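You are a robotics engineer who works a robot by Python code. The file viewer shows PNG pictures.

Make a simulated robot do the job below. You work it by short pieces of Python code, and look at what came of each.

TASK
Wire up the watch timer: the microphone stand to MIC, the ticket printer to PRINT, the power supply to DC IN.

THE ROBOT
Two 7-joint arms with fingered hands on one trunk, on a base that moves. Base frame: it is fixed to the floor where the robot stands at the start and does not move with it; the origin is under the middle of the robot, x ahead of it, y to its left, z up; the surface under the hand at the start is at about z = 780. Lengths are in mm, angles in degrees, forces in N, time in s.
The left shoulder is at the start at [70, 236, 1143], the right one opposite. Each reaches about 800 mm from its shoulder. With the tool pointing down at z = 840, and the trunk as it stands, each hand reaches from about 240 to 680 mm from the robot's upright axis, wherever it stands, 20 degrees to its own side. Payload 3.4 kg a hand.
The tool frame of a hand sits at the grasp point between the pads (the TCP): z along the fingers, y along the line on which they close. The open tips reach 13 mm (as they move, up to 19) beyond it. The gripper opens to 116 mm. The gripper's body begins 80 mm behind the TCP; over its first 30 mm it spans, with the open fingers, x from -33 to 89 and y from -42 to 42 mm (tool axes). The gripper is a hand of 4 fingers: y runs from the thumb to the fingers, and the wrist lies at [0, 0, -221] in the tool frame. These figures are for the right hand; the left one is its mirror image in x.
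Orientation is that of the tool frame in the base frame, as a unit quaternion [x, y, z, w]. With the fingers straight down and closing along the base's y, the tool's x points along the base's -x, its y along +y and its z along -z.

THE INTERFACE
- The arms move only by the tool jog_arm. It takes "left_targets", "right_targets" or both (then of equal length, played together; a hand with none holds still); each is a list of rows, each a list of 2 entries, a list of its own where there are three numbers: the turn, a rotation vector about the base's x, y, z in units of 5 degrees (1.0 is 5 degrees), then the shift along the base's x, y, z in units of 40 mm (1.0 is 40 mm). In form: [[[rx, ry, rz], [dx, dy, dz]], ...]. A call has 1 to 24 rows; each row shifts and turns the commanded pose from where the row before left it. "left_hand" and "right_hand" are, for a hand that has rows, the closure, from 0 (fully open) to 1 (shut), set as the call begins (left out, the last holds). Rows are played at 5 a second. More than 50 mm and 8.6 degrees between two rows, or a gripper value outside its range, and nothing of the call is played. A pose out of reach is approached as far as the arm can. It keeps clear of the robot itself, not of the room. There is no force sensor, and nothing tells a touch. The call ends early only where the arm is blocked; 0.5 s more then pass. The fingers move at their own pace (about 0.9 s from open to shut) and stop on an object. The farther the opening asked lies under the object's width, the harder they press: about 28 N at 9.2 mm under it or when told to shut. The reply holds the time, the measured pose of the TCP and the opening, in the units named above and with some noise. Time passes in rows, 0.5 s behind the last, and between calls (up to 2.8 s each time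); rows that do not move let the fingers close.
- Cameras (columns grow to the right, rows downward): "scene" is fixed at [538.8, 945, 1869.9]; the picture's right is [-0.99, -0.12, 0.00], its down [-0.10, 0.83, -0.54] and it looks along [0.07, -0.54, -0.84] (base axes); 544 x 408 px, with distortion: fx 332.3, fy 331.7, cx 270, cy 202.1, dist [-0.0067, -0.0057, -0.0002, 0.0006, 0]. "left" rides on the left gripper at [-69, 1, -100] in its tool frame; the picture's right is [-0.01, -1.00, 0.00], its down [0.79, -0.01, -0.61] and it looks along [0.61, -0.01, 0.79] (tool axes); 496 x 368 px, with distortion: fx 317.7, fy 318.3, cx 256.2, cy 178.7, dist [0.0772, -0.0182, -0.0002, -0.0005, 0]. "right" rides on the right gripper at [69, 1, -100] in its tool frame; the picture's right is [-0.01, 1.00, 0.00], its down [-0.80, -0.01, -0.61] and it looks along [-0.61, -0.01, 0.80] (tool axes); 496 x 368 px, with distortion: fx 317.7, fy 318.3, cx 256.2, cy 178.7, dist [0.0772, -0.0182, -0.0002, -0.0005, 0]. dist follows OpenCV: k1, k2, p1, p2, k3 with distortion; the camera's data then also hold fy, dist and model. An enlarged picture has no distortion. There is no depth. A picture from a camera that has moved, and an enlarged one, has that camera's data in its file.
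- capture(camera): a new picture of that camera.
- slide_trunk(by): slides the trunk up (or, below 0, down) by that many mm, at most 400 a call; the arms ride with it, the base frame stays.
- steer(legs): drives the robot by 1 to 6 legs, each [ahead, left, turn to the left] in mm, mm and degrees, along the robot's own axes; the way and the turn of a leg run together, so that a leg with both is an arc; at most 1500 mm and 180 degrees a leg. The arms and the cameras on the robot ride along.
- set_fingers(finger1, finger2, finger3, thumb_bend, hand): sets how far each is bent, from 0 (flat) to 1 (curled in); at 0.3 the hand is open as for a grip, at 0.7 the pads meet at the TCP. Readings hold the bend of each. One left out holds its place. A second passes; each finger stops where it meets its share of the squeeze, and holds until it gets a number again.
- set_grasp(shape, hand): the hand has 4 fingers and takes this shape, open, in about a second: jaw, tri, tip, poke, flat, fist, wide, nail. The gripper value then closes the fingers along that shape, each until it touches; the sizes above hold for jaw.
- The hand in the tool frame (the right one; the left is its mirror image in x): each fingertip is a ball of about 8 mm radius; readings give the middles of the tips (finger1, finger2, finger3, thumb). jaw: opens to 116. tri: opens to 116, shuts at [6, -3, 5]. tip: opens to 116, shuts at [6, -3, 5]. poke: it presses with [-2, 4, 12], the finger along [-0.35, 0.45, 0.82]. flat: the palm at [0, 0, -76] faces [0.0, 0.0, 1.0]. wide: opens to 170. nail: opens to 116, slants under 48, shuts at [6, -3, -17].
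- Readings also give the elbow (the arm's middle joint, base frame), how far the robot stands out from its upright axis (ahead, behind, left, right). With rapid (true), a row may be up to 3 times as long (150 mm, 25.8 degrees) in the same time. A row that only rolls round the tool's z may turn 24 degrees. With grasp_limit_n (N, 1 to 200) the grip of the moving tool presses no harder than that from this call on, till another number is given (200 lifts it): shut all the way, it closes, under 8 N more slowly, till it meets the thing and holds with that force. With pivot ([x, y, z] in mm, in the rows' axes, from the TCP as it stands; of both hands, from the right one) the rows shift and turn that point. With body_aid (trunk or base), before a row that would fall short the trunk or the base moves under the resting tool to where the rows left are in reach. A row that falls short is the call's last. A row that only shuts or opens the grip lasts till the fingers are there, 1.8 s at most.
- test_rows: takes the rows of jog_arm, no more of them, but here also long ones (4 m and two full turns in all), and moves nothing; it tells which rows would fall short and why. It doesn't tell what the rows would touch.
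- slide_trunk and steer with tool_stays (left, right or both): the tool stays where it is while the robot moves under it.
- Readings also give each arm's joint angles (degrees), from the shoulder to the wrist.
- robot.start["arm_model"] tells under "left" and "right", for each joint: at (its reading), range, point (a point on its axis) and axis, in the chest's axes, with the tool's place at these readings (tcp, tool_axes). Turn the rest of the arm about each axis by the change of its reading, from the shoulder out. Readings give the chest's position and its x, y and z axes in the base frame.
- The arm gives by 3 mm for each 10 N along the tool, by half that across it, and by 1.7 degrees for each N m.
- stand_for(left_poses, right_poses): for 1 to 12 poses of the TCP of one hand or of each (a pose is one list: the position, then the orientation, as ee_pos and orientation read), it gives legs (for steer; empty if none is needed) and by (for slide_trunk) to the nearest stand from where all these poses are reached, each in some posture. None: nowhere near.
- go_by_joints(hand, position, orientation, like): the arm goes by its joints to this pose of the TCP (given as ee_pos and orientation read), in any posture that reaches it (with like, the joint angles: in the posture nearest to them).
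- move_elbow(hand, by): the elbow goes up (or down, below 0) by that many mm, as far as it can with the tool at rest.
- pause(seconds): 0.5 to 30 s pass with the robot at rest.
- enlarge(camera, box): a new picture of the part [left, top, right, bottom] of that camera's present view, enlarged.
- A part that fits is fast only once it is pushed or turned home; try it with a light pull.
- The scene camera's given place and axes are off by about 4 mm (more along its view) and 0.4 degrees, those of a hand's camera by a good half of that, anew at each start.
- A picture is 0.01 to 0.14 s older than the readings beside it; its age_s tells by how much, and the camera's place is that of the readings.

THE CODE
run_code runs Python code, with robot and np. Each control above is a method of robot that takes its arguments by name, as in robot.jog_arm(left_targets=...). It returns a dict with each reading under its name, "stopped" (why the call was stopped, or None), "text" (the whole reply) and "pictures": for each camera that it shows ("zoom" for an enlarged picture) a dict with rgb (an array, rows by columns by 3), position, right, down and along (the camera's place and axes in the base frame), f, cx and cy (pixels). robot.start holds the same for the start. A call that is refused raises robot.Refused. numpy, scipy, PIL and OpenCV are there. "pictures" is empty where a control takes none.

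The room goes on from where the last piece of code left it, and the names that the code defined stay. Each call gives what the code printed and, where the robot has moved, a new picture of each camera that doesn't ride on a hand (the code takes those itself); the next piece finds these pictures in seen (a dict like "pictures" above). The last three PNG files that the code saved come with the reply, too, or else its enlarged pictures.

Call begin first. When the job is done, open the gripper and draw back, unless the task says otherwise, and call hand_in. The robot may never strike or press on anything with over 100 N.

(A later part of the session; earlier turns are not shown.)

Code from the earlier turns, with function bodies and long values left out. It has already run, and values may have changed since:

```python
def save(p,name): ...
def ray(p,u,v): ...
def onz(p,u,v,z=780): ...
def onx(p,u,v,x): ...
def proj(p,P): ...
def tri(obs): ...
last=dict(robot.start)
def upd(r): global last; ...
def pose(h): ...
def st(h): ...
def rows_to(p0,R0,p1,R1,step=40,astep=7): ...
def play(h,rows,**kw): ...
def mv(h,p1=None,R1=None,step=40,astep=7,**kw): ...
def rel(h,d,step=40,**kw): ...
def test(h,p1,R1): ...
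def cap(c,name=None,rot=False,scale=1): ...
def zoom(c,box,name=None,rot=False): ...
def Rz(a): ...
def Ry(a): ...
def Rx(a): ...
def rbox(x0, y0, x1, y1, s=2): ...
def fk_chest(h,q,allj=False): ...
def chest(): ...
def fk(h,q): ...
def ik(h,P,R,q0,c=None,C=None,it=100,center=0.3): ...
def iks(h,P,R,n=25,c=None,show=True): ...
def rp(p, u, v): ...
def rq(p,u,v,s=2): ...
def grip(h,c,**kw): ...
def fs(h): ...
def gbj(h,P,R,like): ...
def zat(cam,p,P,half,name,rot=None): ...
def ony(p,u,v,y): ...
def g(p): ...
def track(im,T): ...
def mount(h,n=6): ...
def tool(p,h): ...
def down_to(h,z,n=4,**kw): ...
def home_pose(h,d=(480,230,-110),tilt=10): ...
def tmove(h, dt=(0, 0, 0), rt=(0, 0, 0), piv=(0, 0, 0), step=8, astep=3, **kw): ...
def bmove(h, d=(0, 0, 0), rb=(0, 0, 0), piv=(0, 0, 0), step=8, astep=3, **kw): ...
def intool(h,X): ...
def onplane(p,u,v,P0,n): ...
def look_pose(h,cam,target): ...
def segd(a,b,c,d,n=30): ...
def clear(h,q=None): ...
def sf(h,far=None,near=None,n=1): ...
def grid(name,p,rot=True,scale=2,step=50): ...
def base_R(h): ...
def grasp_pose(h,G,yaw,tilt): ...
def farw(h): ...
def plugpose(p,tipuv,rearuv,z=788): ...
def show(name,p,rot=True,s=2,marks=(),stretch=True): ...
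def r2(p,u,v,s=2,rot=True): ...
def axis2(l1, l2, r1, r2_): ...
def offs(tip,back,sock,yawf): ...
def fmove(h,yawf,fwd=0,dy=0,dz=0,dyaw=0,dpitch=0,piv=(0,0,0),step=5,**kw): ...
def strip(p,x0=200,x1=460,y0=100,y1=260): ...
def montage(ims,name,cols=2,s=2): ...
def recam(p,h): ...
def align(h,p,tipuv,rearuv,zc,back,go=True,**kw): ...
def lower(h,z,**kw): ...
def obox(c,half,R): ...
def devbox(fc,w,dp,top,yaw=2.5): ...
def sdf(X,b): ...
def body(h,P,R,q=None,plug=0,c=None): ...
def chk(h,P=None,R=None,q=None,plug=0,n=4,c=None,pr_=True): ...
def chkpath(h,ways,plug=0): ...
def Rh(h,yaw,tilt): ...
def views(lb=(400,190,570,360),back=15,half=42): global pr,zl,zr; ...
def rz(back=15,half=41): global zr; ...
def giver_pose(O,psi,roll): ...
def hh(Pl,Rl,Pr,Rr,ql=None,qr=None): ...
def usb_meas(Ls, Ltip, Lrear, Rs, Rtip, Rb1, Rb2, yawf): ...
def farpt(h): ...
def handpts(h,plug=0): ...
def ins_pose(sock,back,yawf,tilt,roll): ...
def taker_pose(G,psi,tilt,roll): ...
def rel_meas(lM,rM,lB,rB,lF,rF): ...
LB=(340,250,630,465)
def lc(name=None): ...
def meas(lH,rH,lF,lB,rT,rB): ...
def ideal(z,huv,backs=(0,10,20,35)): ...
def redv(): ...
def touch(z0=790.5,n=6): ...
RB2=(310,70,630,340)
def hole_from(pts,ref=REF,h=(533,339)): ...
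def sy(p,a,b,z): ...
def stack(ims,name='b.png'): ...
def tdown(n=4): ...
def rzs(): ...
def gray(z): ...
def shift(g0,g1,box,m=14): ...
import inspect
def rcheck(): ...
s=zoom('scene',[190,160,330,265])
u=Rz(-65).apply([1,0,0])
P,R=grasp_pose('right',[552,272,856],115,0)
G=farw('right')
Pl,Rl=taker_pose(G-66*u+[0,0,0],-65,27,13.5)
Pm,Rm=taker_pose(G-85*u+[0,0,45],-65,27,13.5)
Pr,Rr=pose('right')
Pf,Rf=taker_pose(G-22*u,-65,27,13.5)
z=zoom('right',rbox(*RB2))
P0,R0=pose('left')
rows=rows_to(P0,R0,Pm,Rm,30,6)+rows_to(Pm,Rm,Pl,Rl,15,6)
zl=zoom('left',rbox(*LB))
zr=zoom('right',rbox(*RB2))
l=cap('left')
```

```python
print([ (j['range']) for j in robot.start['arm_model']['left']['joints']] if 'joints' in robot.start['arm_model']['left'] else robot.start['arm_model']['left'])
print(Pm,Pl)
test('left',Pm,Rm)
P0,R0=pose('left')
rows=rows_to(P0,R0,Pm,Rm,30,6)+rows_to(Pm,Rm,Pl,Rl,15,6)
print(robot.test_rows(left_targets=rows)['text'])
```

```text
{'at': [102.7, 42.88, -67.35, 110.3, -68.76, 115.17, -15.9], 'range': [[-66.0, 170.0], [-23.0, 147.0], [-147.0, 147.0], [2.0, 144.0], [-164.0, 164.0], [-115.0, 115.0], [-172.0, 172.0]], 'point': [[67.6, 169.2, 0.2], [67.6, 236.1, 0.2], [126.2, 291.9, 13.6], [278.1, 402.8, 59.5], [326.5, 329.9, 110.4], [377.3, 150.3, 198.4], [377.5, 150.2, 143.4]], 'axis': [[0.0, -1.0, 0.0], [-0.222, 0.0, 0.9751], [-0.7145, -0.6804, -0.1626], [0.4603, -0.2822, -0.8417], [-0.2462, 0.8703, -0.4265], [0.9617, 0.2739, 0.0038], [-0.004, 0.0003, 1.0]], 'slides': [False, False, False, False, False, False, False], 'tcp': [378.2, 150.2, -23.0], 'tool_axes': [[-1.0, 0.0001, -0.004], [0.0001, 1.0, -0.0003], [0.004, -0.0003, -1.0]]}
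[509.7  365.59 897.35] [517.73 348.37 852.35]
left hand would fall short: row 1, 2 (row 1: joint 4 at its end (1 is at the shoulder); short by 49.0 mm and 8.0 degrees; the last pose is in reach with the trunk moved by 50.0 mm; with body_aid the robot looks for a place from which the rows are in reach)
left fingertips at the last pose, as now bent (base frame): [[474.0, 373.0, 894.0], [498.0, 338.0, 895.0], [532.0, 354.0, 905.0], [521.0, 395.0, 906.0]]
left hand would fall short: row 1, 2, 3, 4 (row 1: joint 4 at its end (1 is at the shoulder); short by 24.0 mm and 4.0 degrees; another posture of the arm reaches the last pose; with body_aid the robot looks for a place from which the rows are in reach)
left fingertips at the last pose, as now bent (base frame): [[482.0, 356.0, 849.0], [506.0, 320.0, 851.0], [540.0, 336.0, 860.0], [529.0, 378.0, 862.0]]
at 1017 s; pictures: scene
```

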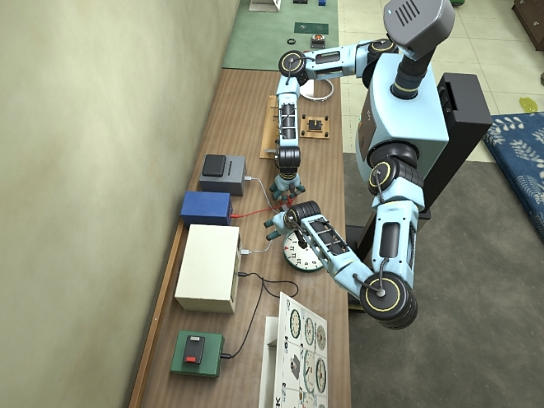

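```python
upd(robot.slide_trunk(by=40,tool_stays='both'));st('left');st('right')
G=farw('right');print(G)
Pl,Rl=taker_pose(G-62*u+[0,0,0],-65,27,13.5)
Pm,Rm=taker_pose(G-80*u+[15,5,22],-62,27,11)
P0,R0=pose('left')
rows=rows_to(P0,R0,Pm,Rm,30,6)+rows_to(Pm,Rm,Pl,Rl,15,6)
print(robot.test_rows(left_targets=rows)['text'])
zr=zoom('right',rbox(*RB2));show('b.png',zr)
```

```text
left t 1018.3 pos [575.7 429.5 932.7] x [ 0.55 -0.7   0.46] y [-0.77 -0.64 -0.05] z [ 0.33 -0.32 -0.89] gap 39.8 
  J [29.5, 83.8, -68.2, 139.0, 45.2, -44.1, -75.3] elbow [339.6, 733.4, 1245.8] base [234.4, 226.3, -0.2] chestz 1289.0
right t 1018.3 pos [560.9 254.1 838.9] x [ 0.42 -0.91  0.  ] y [-0.91 -0.42  0.  ] z [ 0. -0. -1.] gap 1.6 
  J [74.0, 7.0, -116.5, 95.1, 69.5, -64.3, -108.5] elbow [563.5, -16.8, 1202.8] base [234.4, 226.3, -0.2] chestz 1289.0
[552.87 271.32 856.4 ]
every row is in reach
left fingertips at the last pose, as now bent (base frame): [[485.0, 355.0, 849.0], [509.0, 320.0, 851.0], [543.0, 336.0, 860.0], [533.0, 378.0, 862.0]]
at 1018 s; pictures: scene, b.png
```

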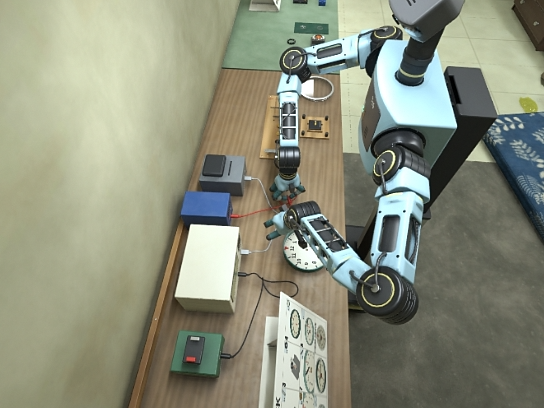

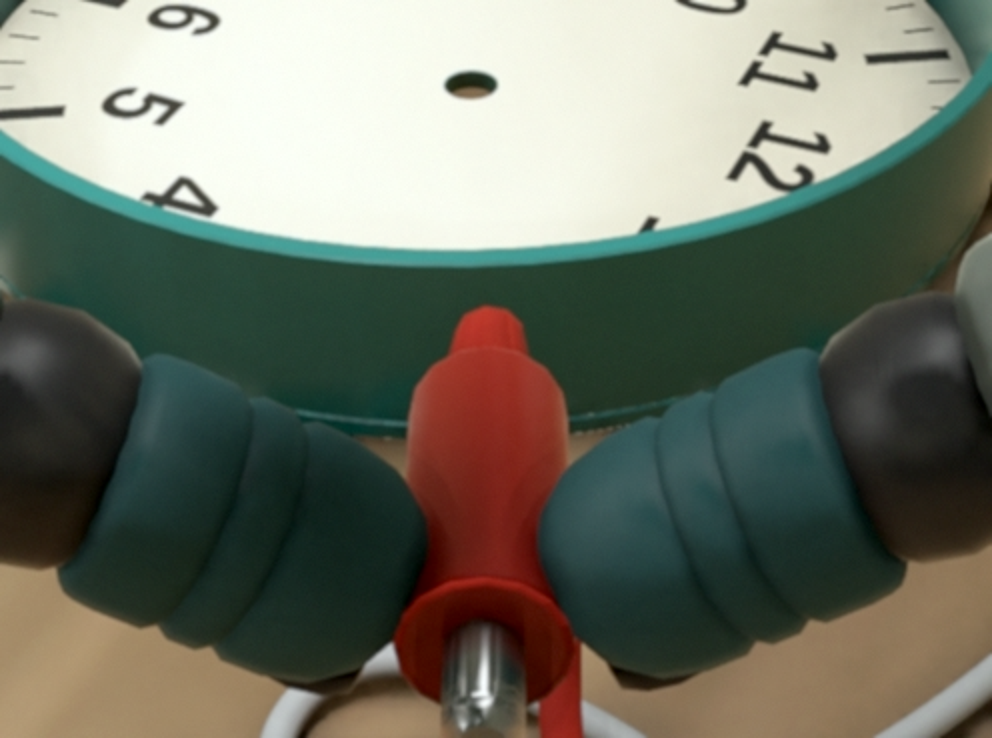

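```python
play('left',rows);st('left');print(farw('left'))
zl=zoom('left',rbox(*LB)); zr=zoom('right',rbox(*RB2))
l=cap('left')
show('a.png',zl);show('b.png',zr);show('c.png',l)
```

```text
left t 1020.2 pos [520.1 344.8 852.2] x [ 0.28 -0.85  0.44] y [-0.88 -0.41 -0.23] z [ 0.38 -0.33 -0.87] gap 39.8 
  J [17.4, 62.6, -78.8, 133.6, 6.6, -52.2, -72.2] elbow [353.5, 692.6, 1148.7] base [234.4, 226.3, -0.2] chestz 1288.9
[527.13 327.04 856.49]
at 1020 s; pictures: scene, a.png, b.png, c.png
```

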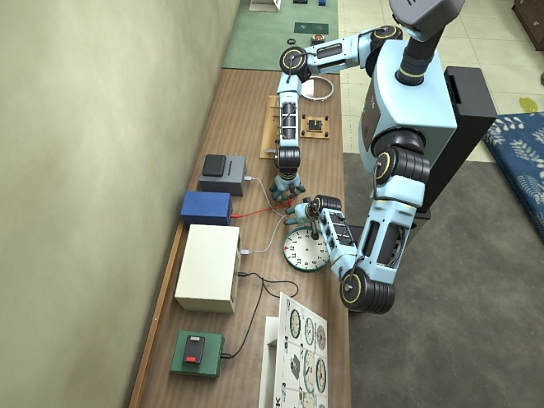

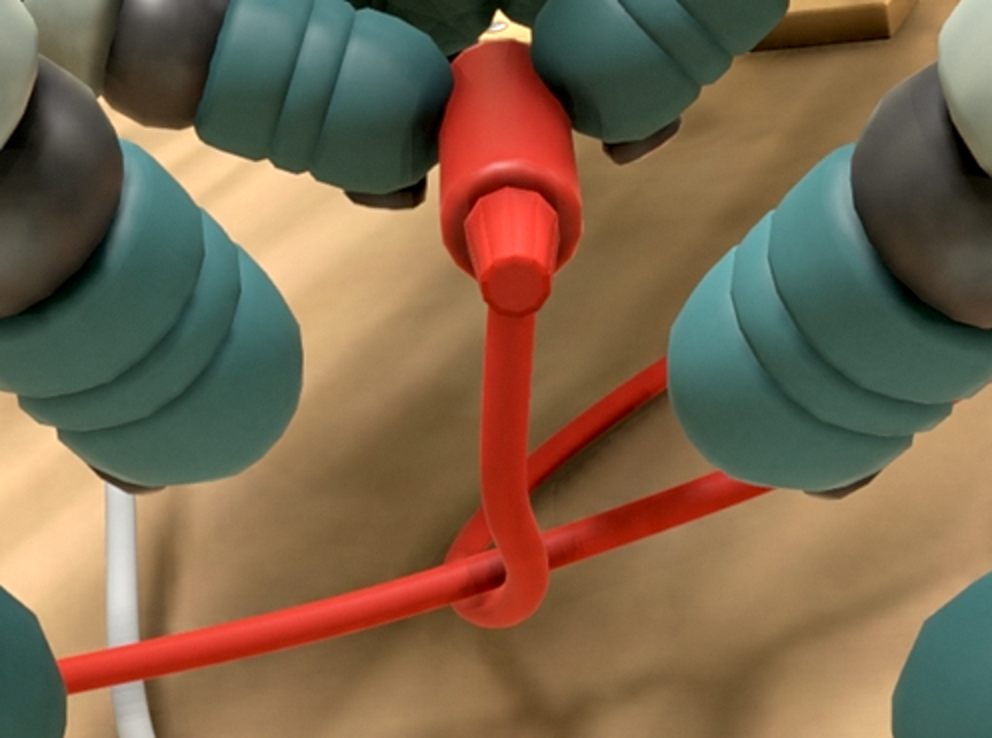

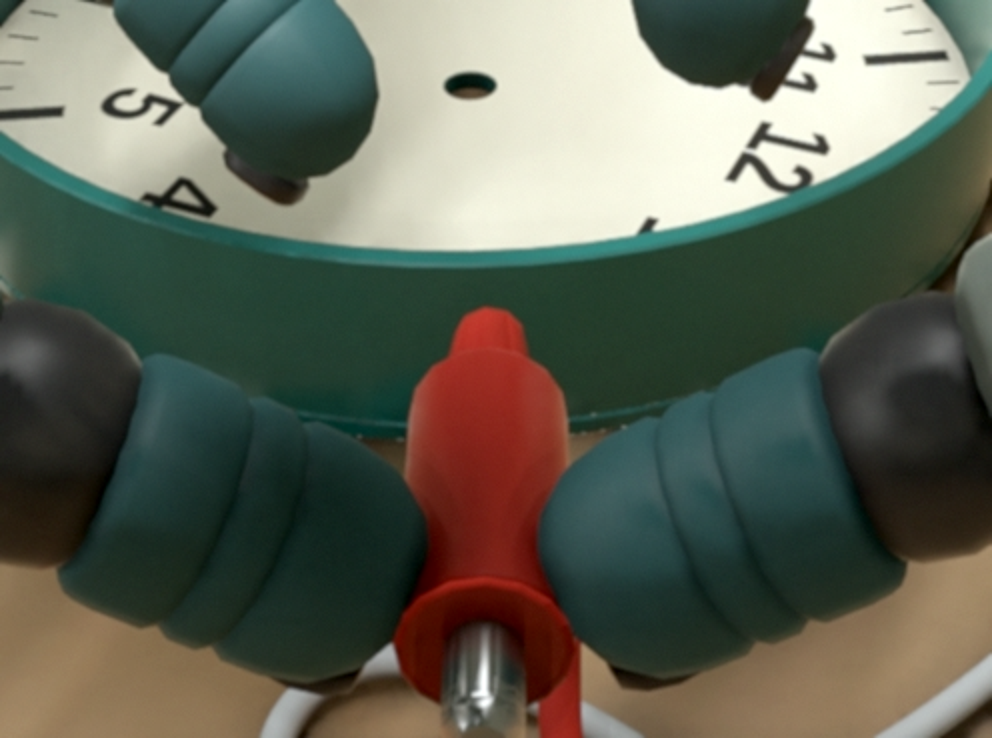

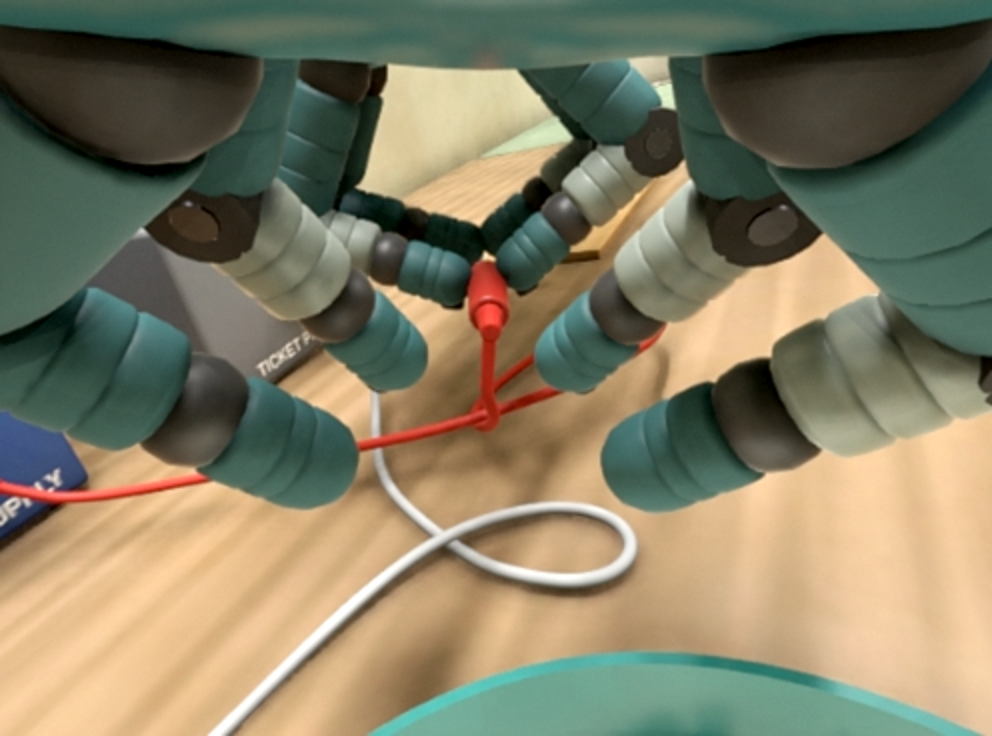

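```python
M,B,F,d,e=rel_meas((485,367),(509,57),(511,222),(488,406),(496,93),(487,646))
print(farw('left'),farw('right'))
```

```text
M [526.79 328.87 856.41] [0.68, 0.68] B [543.08 290.9  850.63] [1.22, 1.22] F [555.26 265.55 853.1 ] [1.49, 1.49] len 28.2 yaw -64.3 pitch 5.0
M is -40.6 ahead of rear; axis - M (base) [-1.23 -1.5  -9.33] tool [-3.17  3.86  8.11]
[527.13 327.04 856.49] [552.94 271.24 856.77]
at 1020 s; pictures: none, as the robot has not moved
```

```python
tgt=B-5*d
Fm=Rz(-64.5); rb=(Rz(0.5)*Fm*Ry(-4)*Fm.inv()).as_rotvec(degrees=True)
bmove('left',tgt-M,rb,piv=farpt('left'),step=6);st('left');print(farw('left'))
zl=zoom('left',rbox(*LB)); zr=zoom('right',rbox(*RB2))
show('a.png',zl);show('b.png',zr)
```

```text
left t 1022.3 pos [533.4 311.6 846. ] x [ 0.27 -0.82  0.5 ] y [-0.87 -0.43 -0.23] z [ 0.41 -0.37 -0.83] gap 39.8 
  J [16.8, 55.8, -78.5, 128.7, 3.3, -50.5, -70.4] elbow [360.2, 673.2, 1124.1] base [234.4, 226.3, -0.2] chestz 1288.9
[540.41 294.21 851.62]
at 1022 s; pictures: scene, a.png, b.png
```

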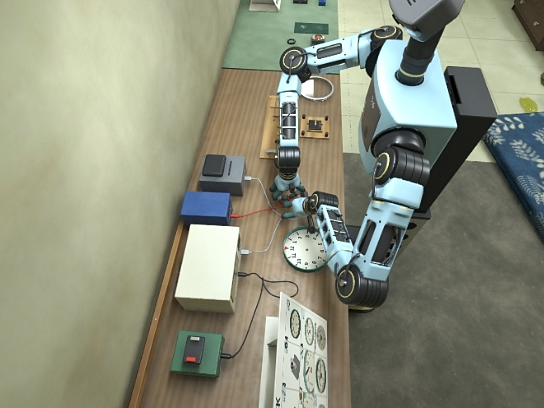

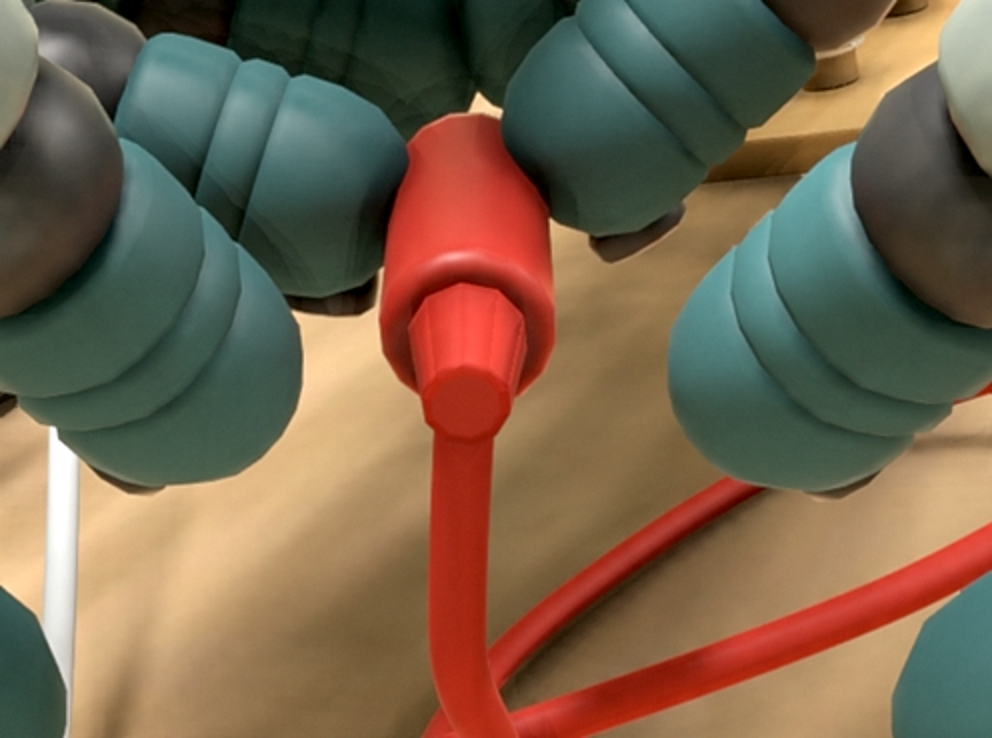

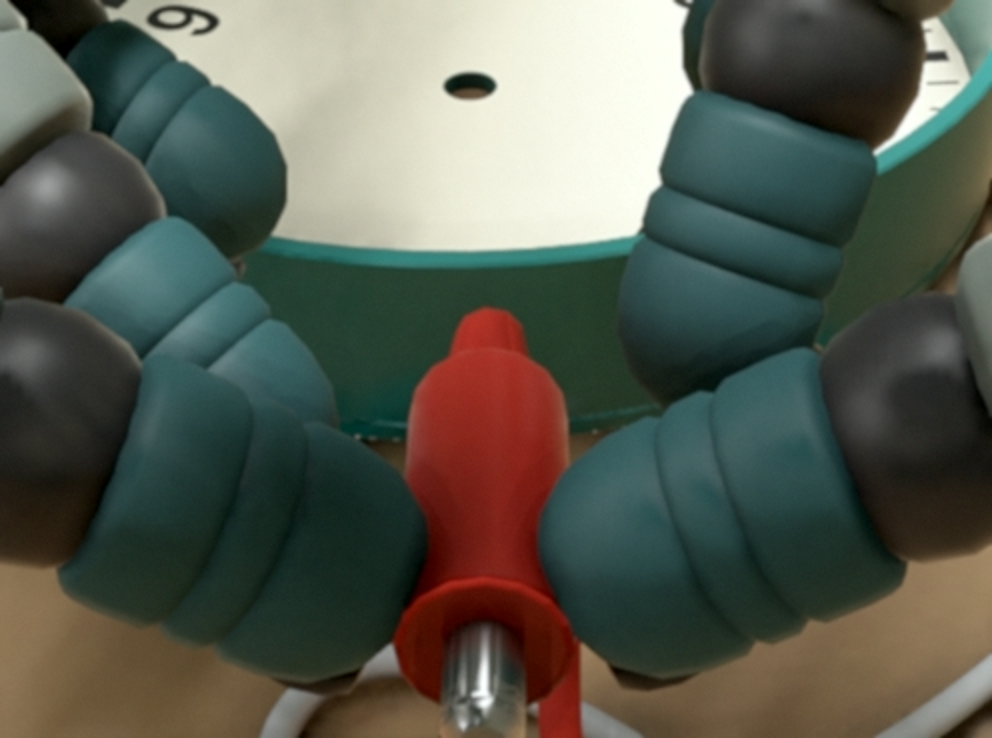

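```python
M,B,F,d,e=rel_meas((485.5,367),(480,367),(467.5,332),(488,407),(466,183),(487,648))
print(farw('left'),farw('right'))
```

```text
M [539.84 296.28 849.67] [1.2, 1.2] B [543.08 291.53 850.26] [1.45, 1.45] F [555.26 266.   852.67] [1.65, 1.65] len 28.4 yaw -64.5 pitch 4.9
M is -5.7 ahead of rear; axis - M (base) [0.78 0.38 0.1 ] tool [-0.05 -0.87  0.09]
[540.41 294.21 851.62] [552.84 271.24 856.77]
at 1022 s; pictures: none, as the robot has not moved
```

```python
bmove('left',3.2*d+e+[0,0,-0.2],step=3);print(farw('left'))
zl=zoom('left',rbox(*LB)); zr=zoom('right',rbox(*RB2))
show('a.png',zl);show('b.png',zr)
```

```text
[543.54 291.63 851.23]
at 1023 s; pictures: scene, a.png, b.png
```

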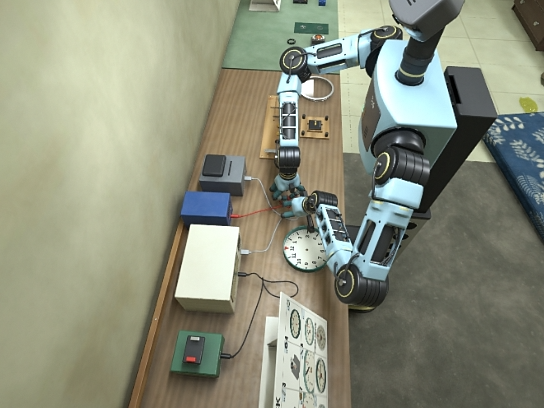

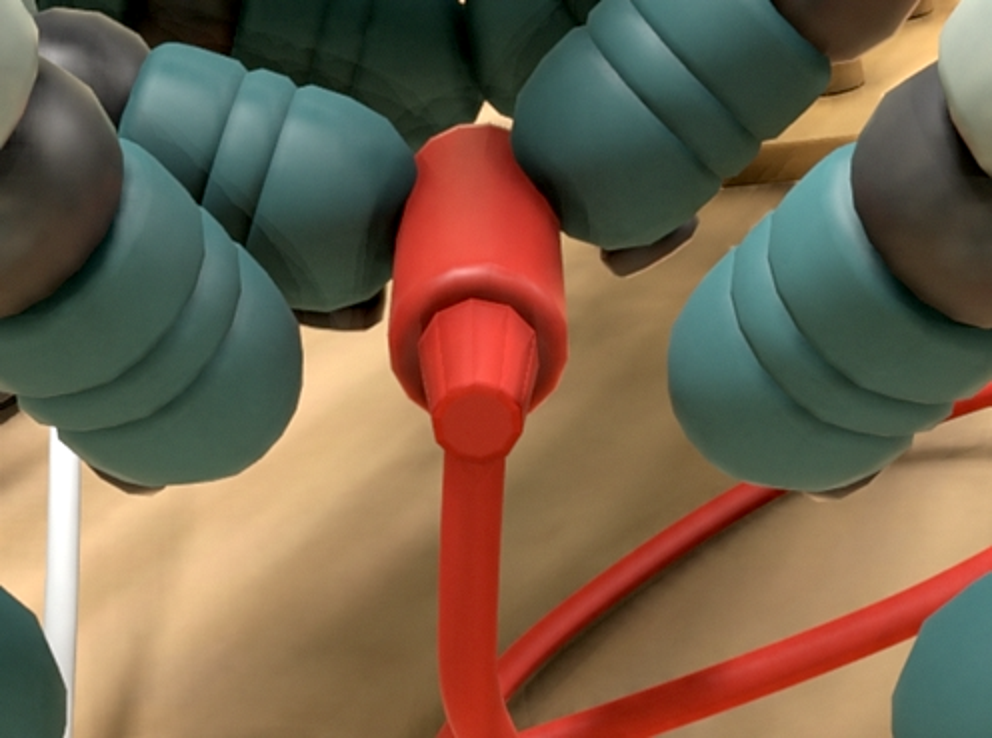

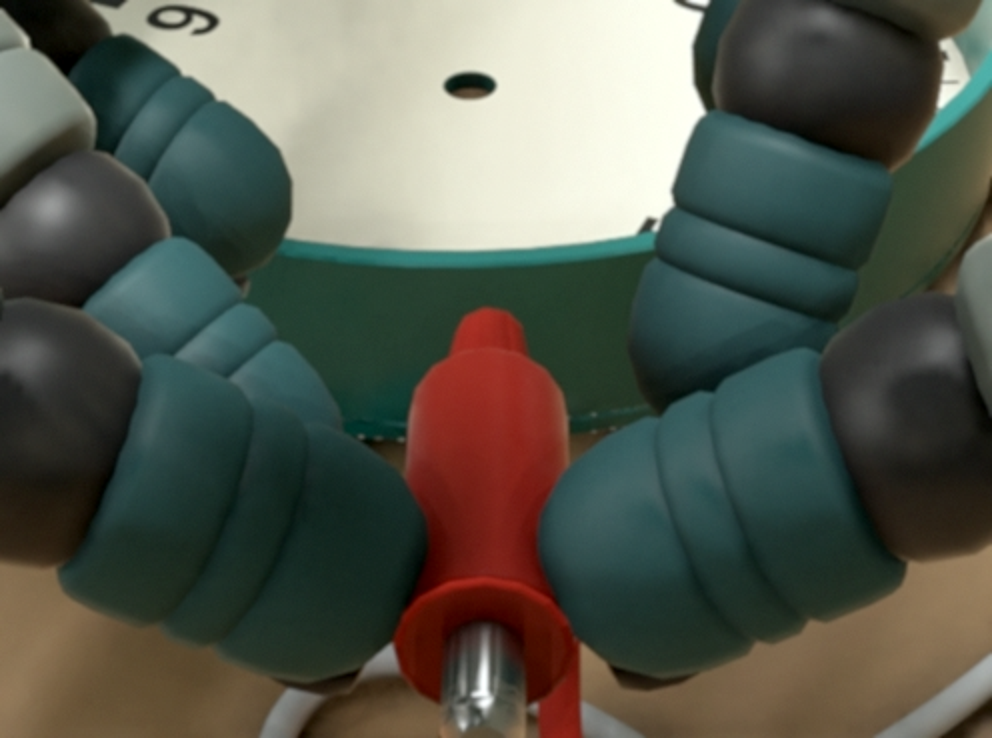

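```python
M,B,F,d,e=rel_meas((485.5,367),(489,390),(478.5,348),(488,407),(477,196),(487,648))
Pl_,Rl_=pose('left')
print('plug dir in left tool',Rl_.inv().apply(d),'tilt eq',np.degrees(np.arctan2(*Rl_.inv().apply(d)[[2,0]])))
```

```text
M [540.95 295.35 848.28] [1.05, 1.05] B [542.2  293.07 848.69] [1.29, 1.29] F [554.44 267.43 850.78] [1.49, 1.49] len 28.5 yaw -64.5 pitch 4.2
M is -2.6 ahead of rear; axis - M (base) [0.13 0.08 0.22] tool [ 0.08 -0.2  -0.16]
plug dir in left tool [ 0.89 -0.01  0.45] tilt eq 26.849827850641386
at 1023 s; pictures: none, as the robot has not moved
```

```python
bmove('left',2.3*d+[0.2,0.1,0.0],step=3,grasp_limit_n=7);print(farw('left'))
zl=zoom('left',rbox(*LB)); zr=zoom('right',rbox(*RB2))
show('a.png',zl);show('b.png',zr)
```

```text
[542.94 289.93 850.53]
at 1024 s; pictures: scene, a.png, b.png
```

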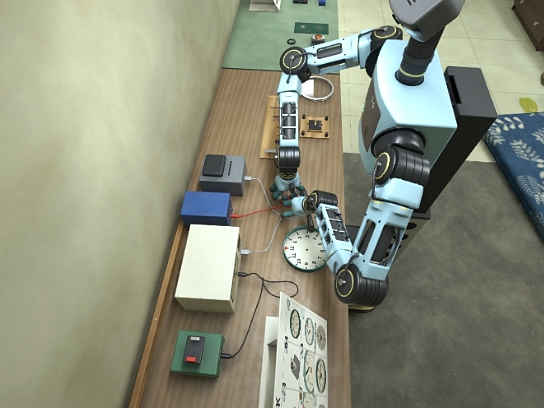

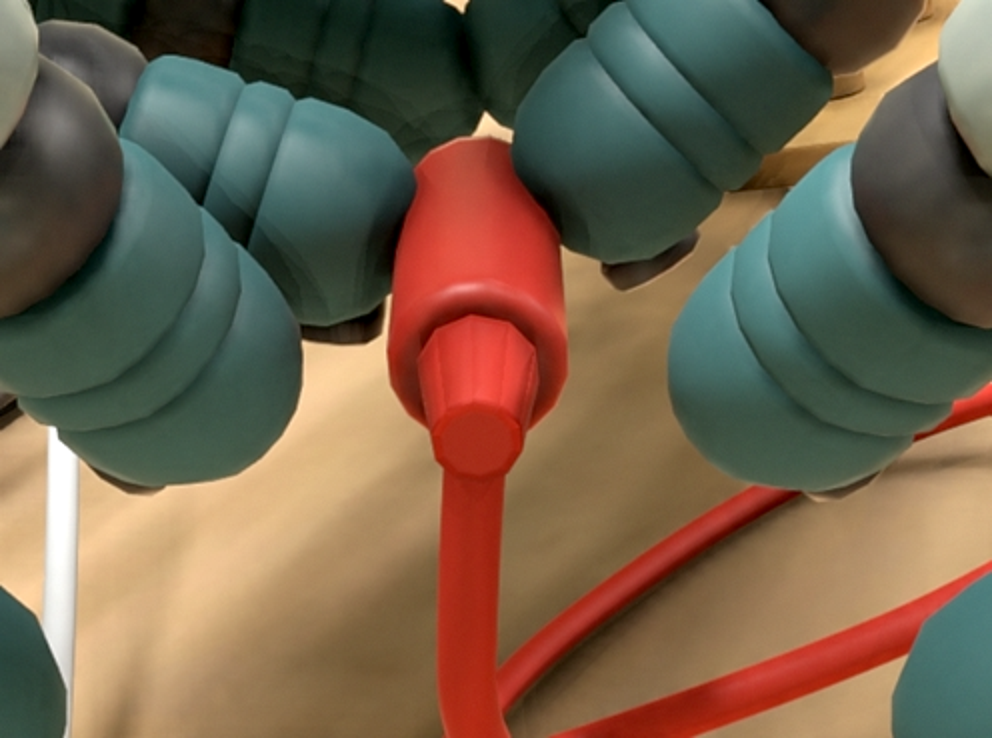

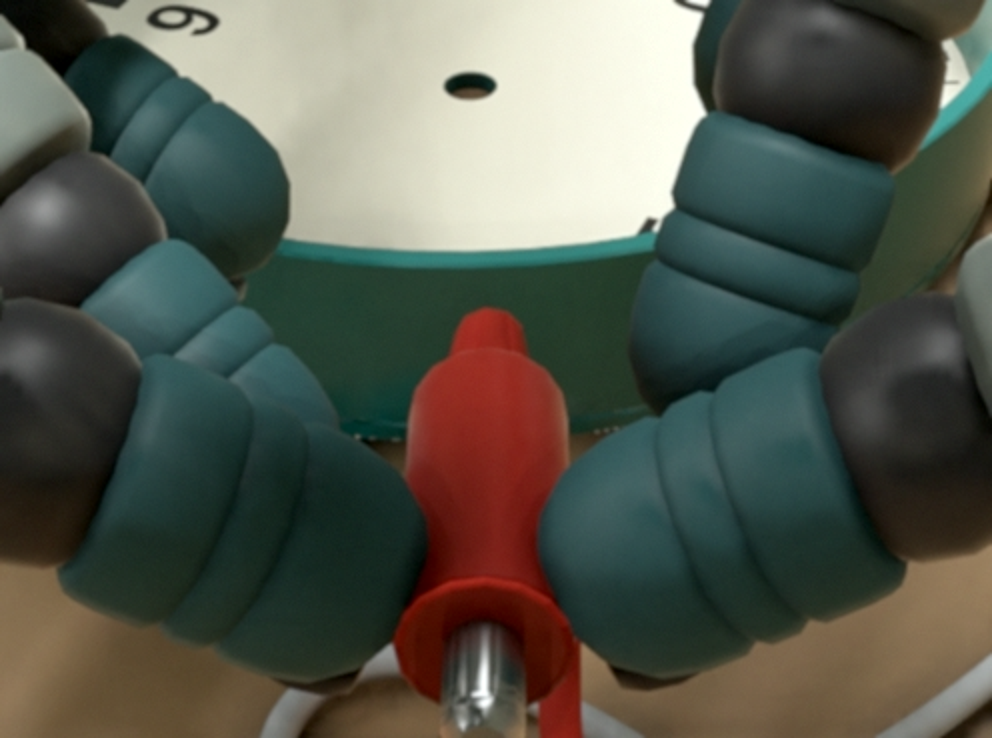

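```python
M,B,F,d,e=rel_meas((485.5,367),(487,392),(478,365),(488,407),(477,210),(487,648))
```

```text
M [541.84 292.25 850.6 ] [0.75, 0.75] B [542.74 291.08 850.32] [1.0, 1.0] F [554.78 265.73 852.54] [1.14, 1.14] len 28.1 yaw -64.6 pitch 4.5
M is -1.4 ahead of rear; axis - M (base) [ 0.3   0.11 -0.39] tool [-0.2  -0.22  0.41]
at 1024 s; pictures: none, as the robot has not moved
```

```python
bmove('left',1.1*d+[0.3,0.11,-0.65],step=3);print(farw('left'))
zl=zoom('left',rbox(*LB)); zr=zoom('right',rbox(*RB2))
show('a.png',zl);show('b.png',zr)
```

```text
[544.94 290.23 849.73]
at 1024 s; pictures: scene, a.png, b.png
```

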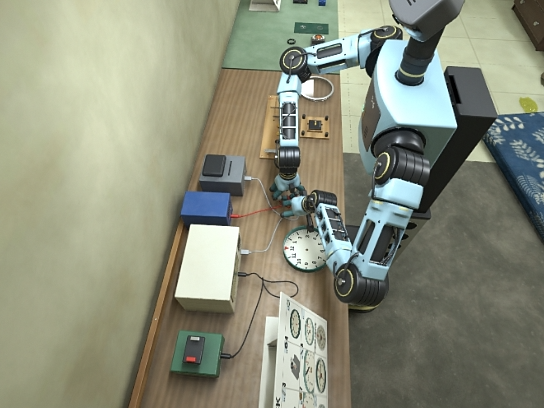

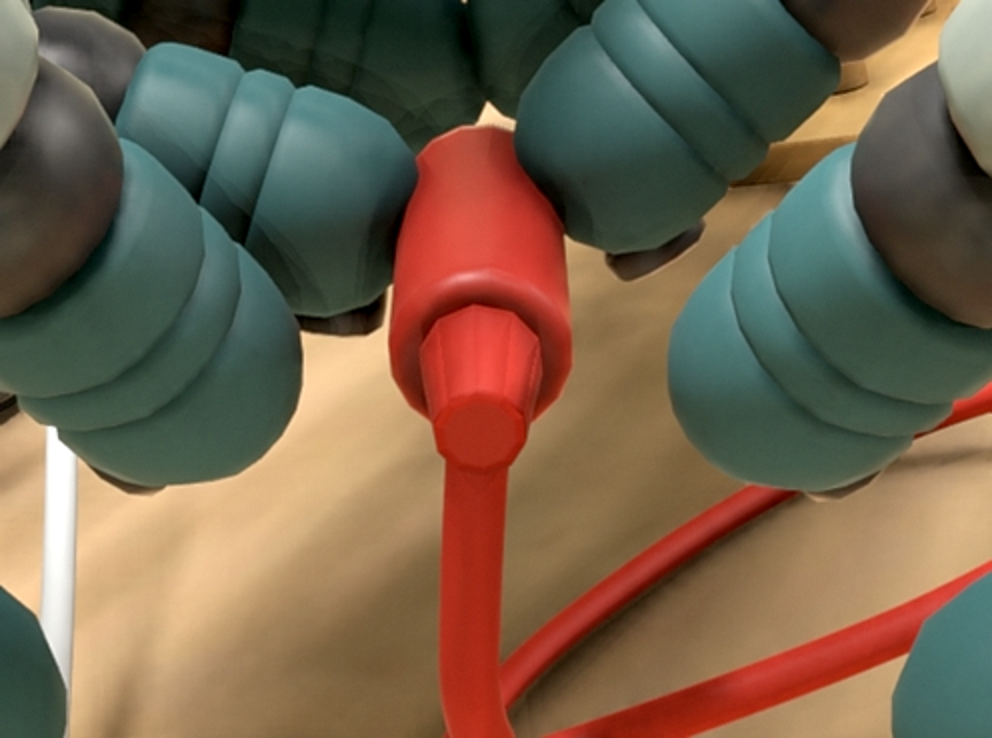

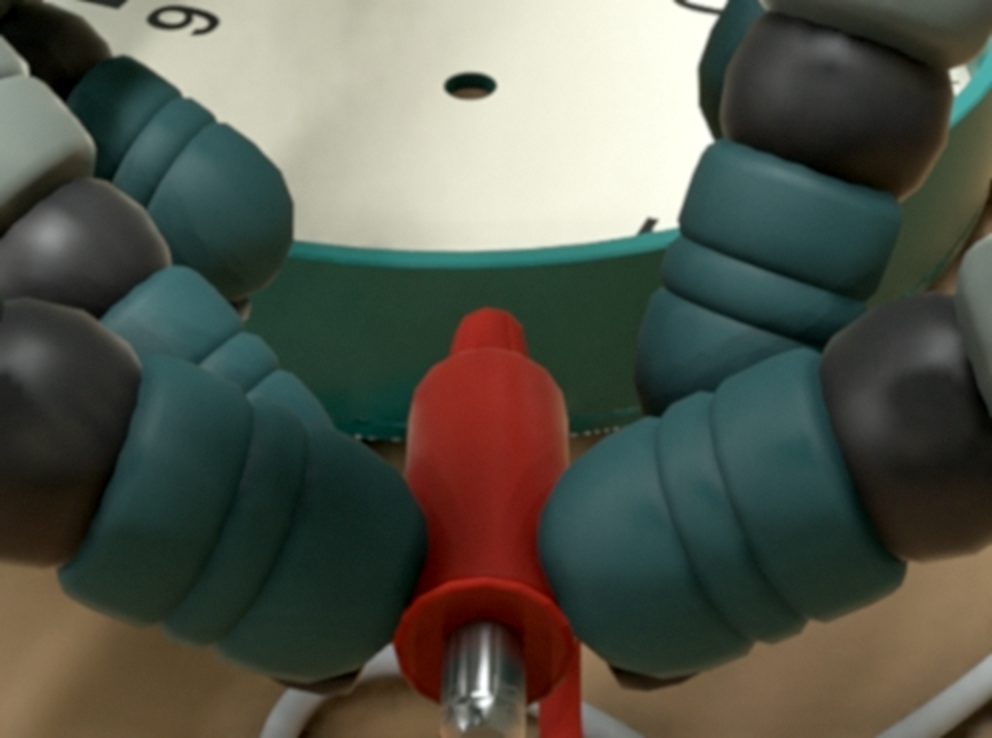

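```python
M,B,F,d,e=rel_meas((485.5,367),(492,418),(481,353),(488,407),(480,198),(487,648))
```

```text
M [543.45 291.69 849.11] [1.6, 1.6] B [543.26 291.78 850.1 ] [1.78, 1.78] F [555.32 266.4  852.25] [1.92, 1.92] len 28.2 yaw -64.6 pitch 4.4
M is 0.1 ahead of rear; axis - M (base) [-0.15  0.01  0.99] tool [ 0.45 -0.11 -0.89]
at 1024 s; pictures: none, as the robot has not moved
```

```python
bmove('left',-0.25*d+[0,0,0.55],step=3);print(farw('left'))
zl=zoom('left',rbox(*LB)); zr=zoom('right',rbox(*RB2))
show('a.png',zl);show('b.png',zr)
```

```text
[544.84 290.73 850.13]
at 1025 s; pictures: scene, a.png, b.png
```

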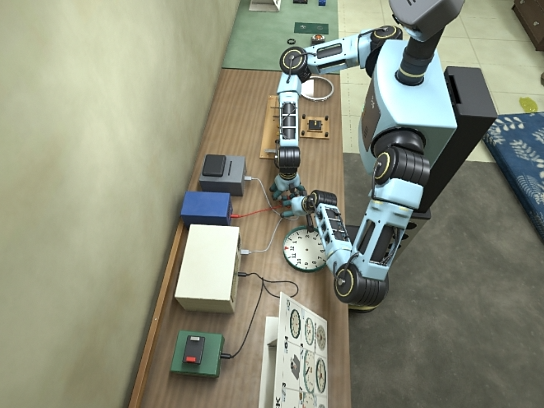

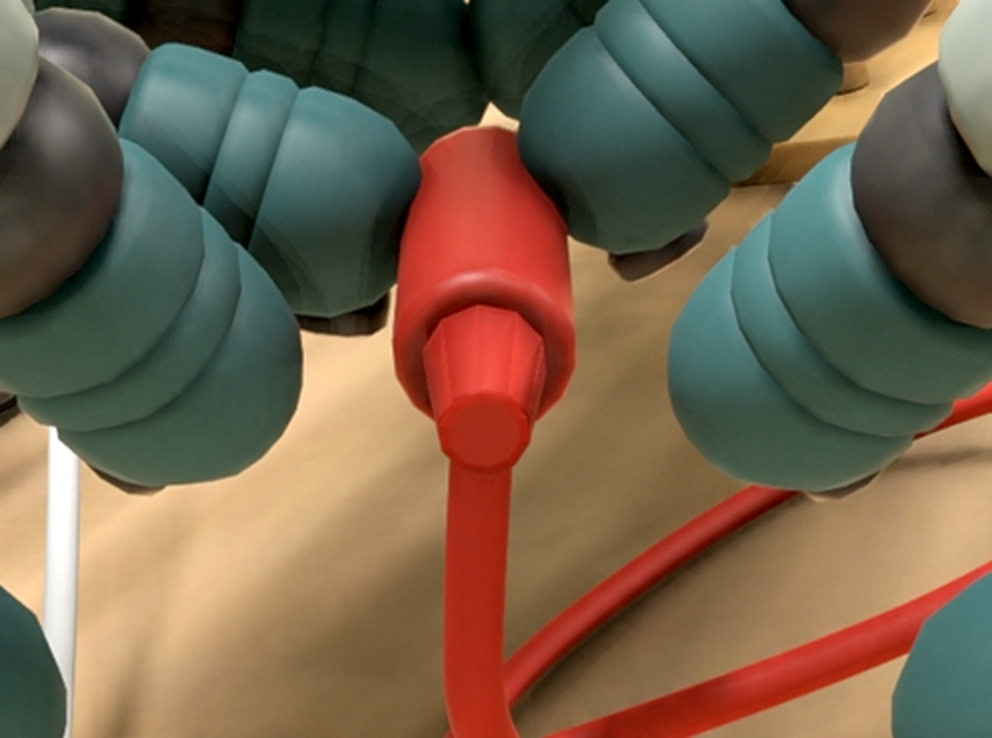

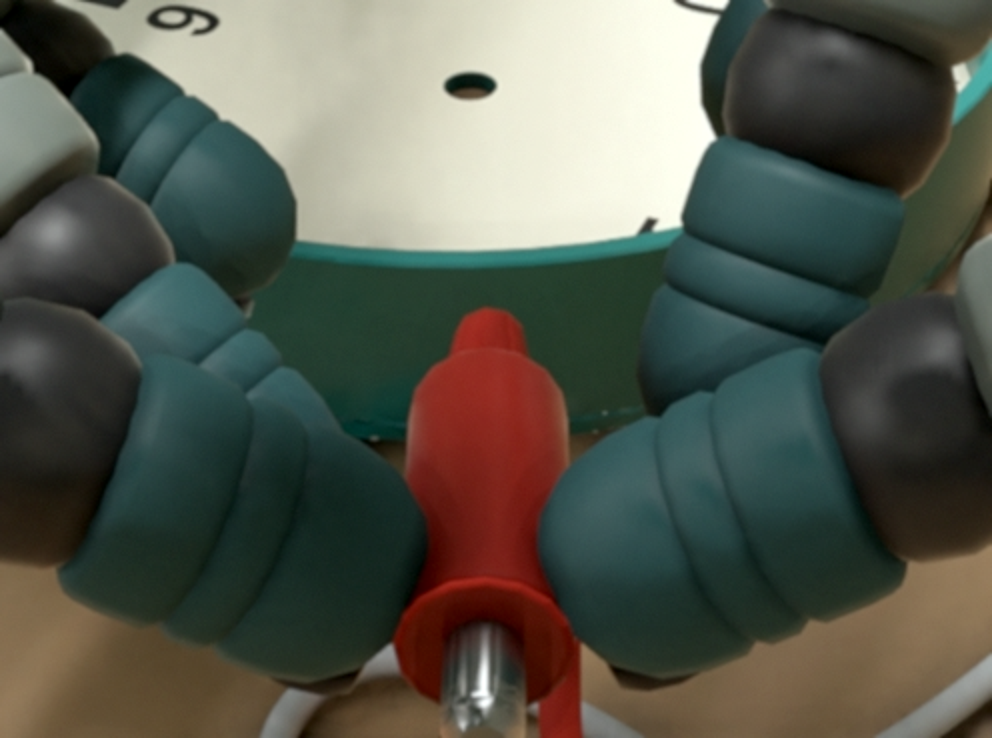

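```python
M,B,F,d,e=rel_meas((485.5,367),(495,415.5),(484.5,353.5),(488,407),(483,198),(487,648))
bmove('left',np.array([-0.1,0.0,0.75]),step=3);print(farw('left'))
zl=zoom('left',rbox(*LB)); zr=zoom('right',rbox(*RB2))
show('a.png',zl);show('b.png',zr)
```

```text
M [543.86 291.75 849.48] [1.76, 1.76] B [543.55 291.6  850.34] [1.96, 1.96] F [555.57 266.21 852.55] [2.06, 2.06] len 28.2 yaw -64.7 pitch 4.5
M is -0.1 ahead of rear; axis - M (base) [-0.34 -0.09  0.86] tool [ 0.41  0.13 -0.82]
[544.14 289.83 851.03]
at 1025 s; pictures: scene, a.png, b.png
```

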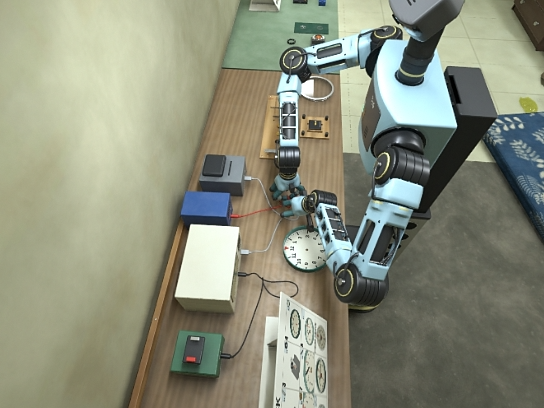

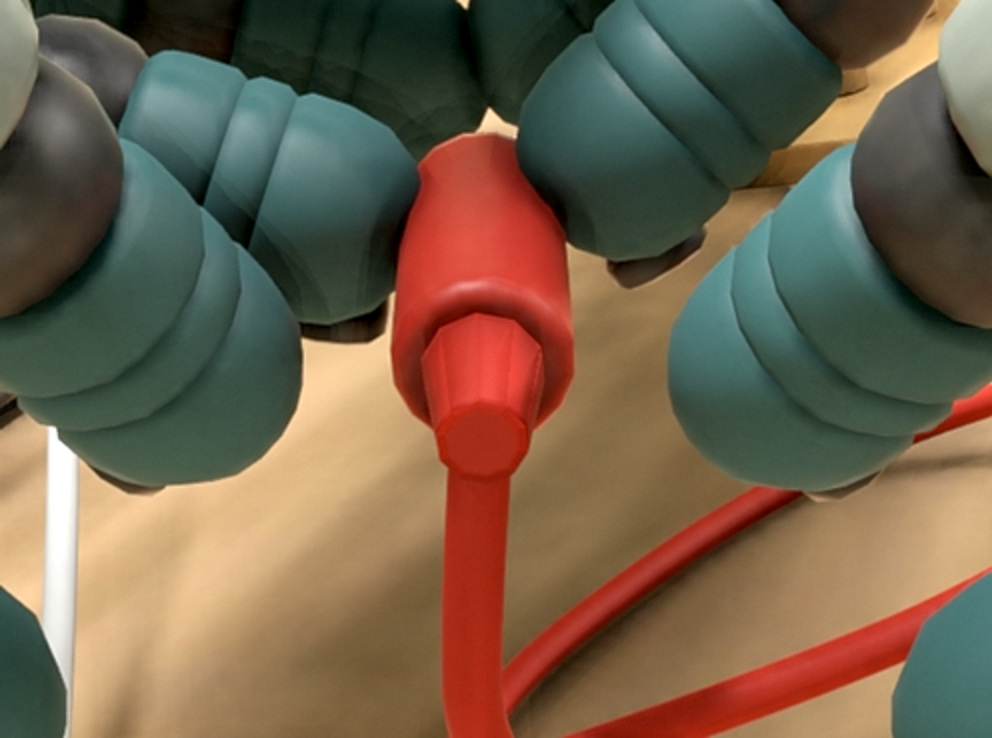

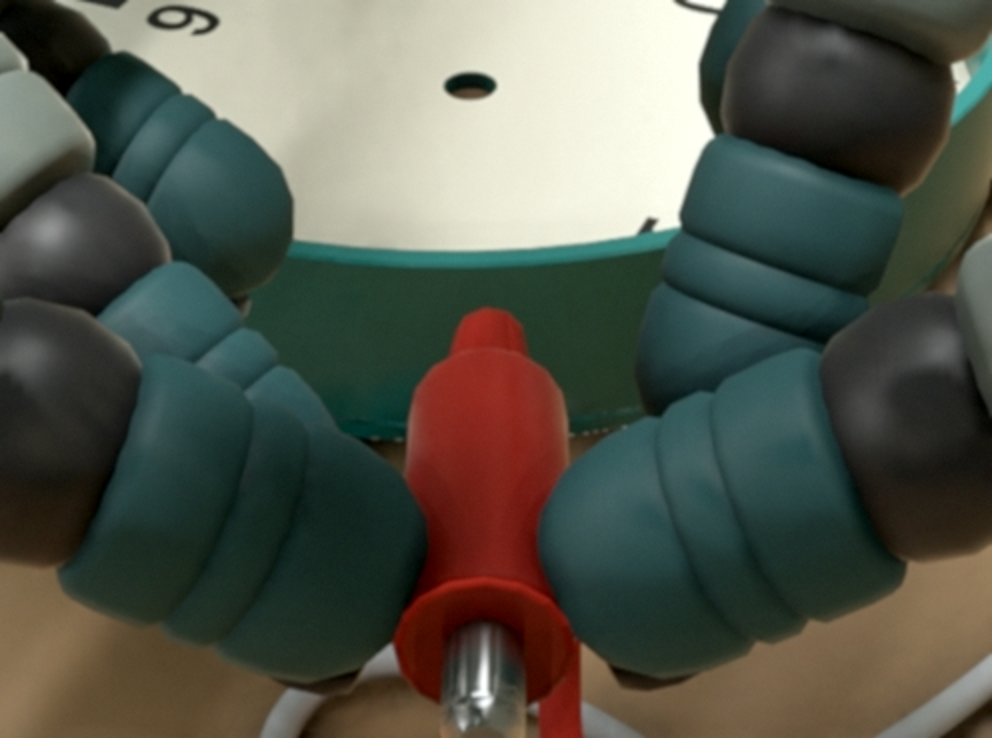

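```python
M,B,F,d,e=rel_meas((485.5,367),(492,413.5),(483,361.5),(488,407),(482,205),(487,648))
bmove('left',-0.5*d+[0,0,0.1],step=3);print(farw('left'))
zl=zoom('left',rbox(*LB)); zr=zoom('right',rbox(*RB2))
show('a.png',zl);show('b.png',zr)
```

```text
M [543.24 291.65 849.49] [1.39, 1.39] B [543.01 291.82 849.95] [1.57, 1.57] F [555.07 266.35 852.15] [1.67, 1.67] len 28.3 yaw -64.7 pitch 4.5
M is 0.2 ahead of rear; axis - M (base) [-0.14 -0.02  0.48] tool [ 0.22  0.02 -0.45]
[544.14 289.63 851.53]
at 1025 s; pictures: scene, a.png, b.png
```

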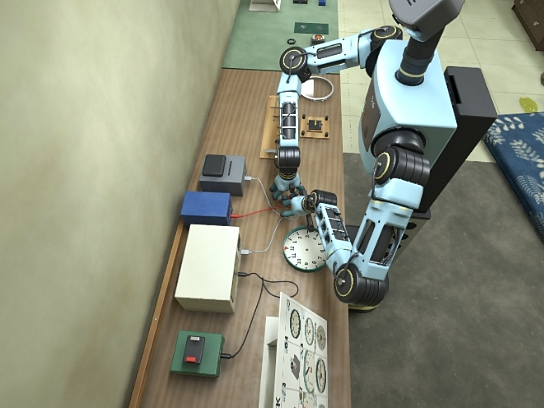

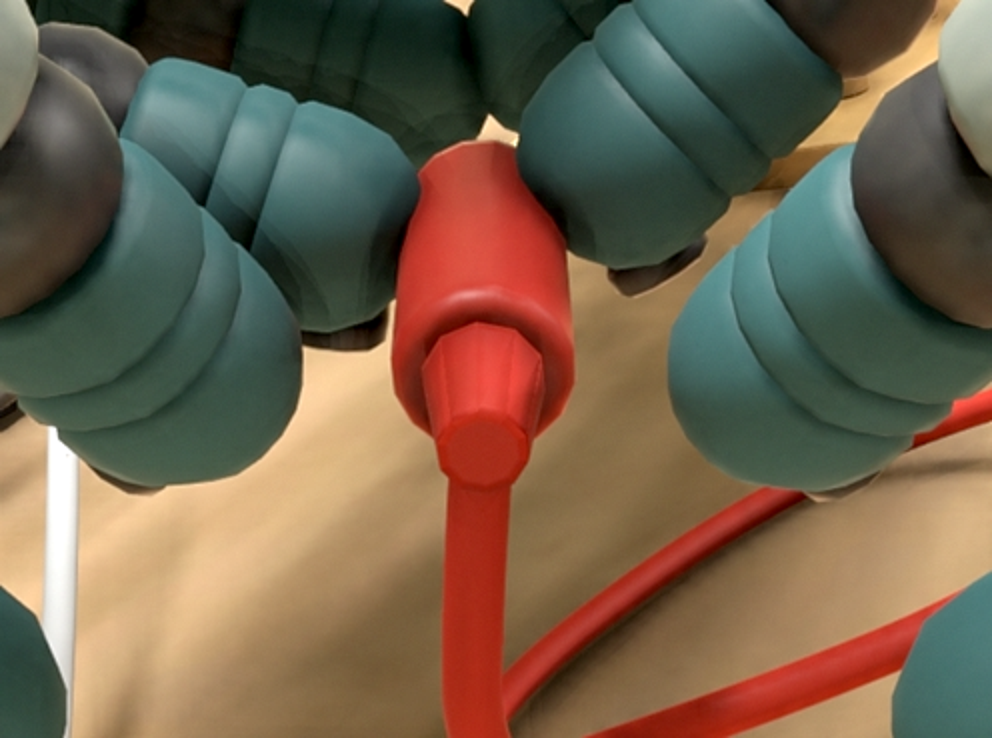

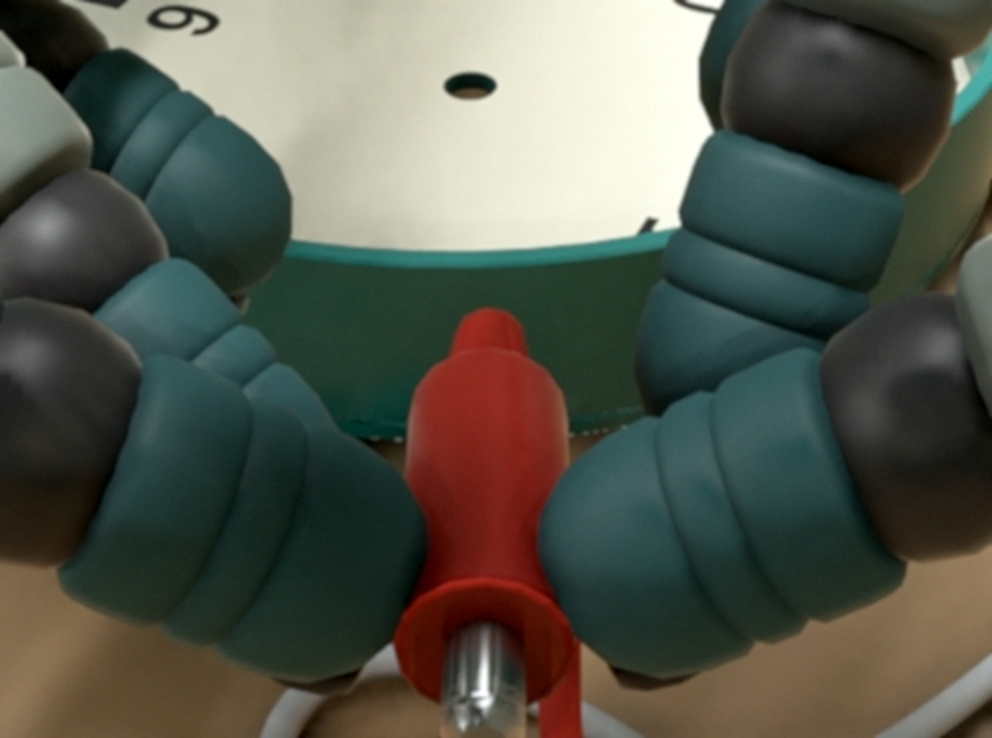

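```python
M,B,F,d,e=rel_meas((485.5,367),(491,409),(483,370),(488,407),(482,212),(487,648))
bmove('left',-0.8*d+[0,0,-0.35],step=3);print(farw('left'))
zl=zoom('left',rbox(*LB)); zr=zoom('right',rbox(*RB2))
show('a.png',zl);show('b.png',zr)
```

```text
M [543.21 291.59 849.96] [1.41, 1.41] B [543.03 291.88 849.92] [1.61, 1.61] F [555.09 266.39 852.12] [1.71, 1.71] len 28.3 yaw -64.7 pitch 4.5
M is 0.3 ahead of rear; axis - M (base) [-0.03 -0.02 -0.02] tool [-0.    0.04  0.01]
[543.74 290.63 850.33]
at 1026 s; pictures: scene, a.png, b.png
```

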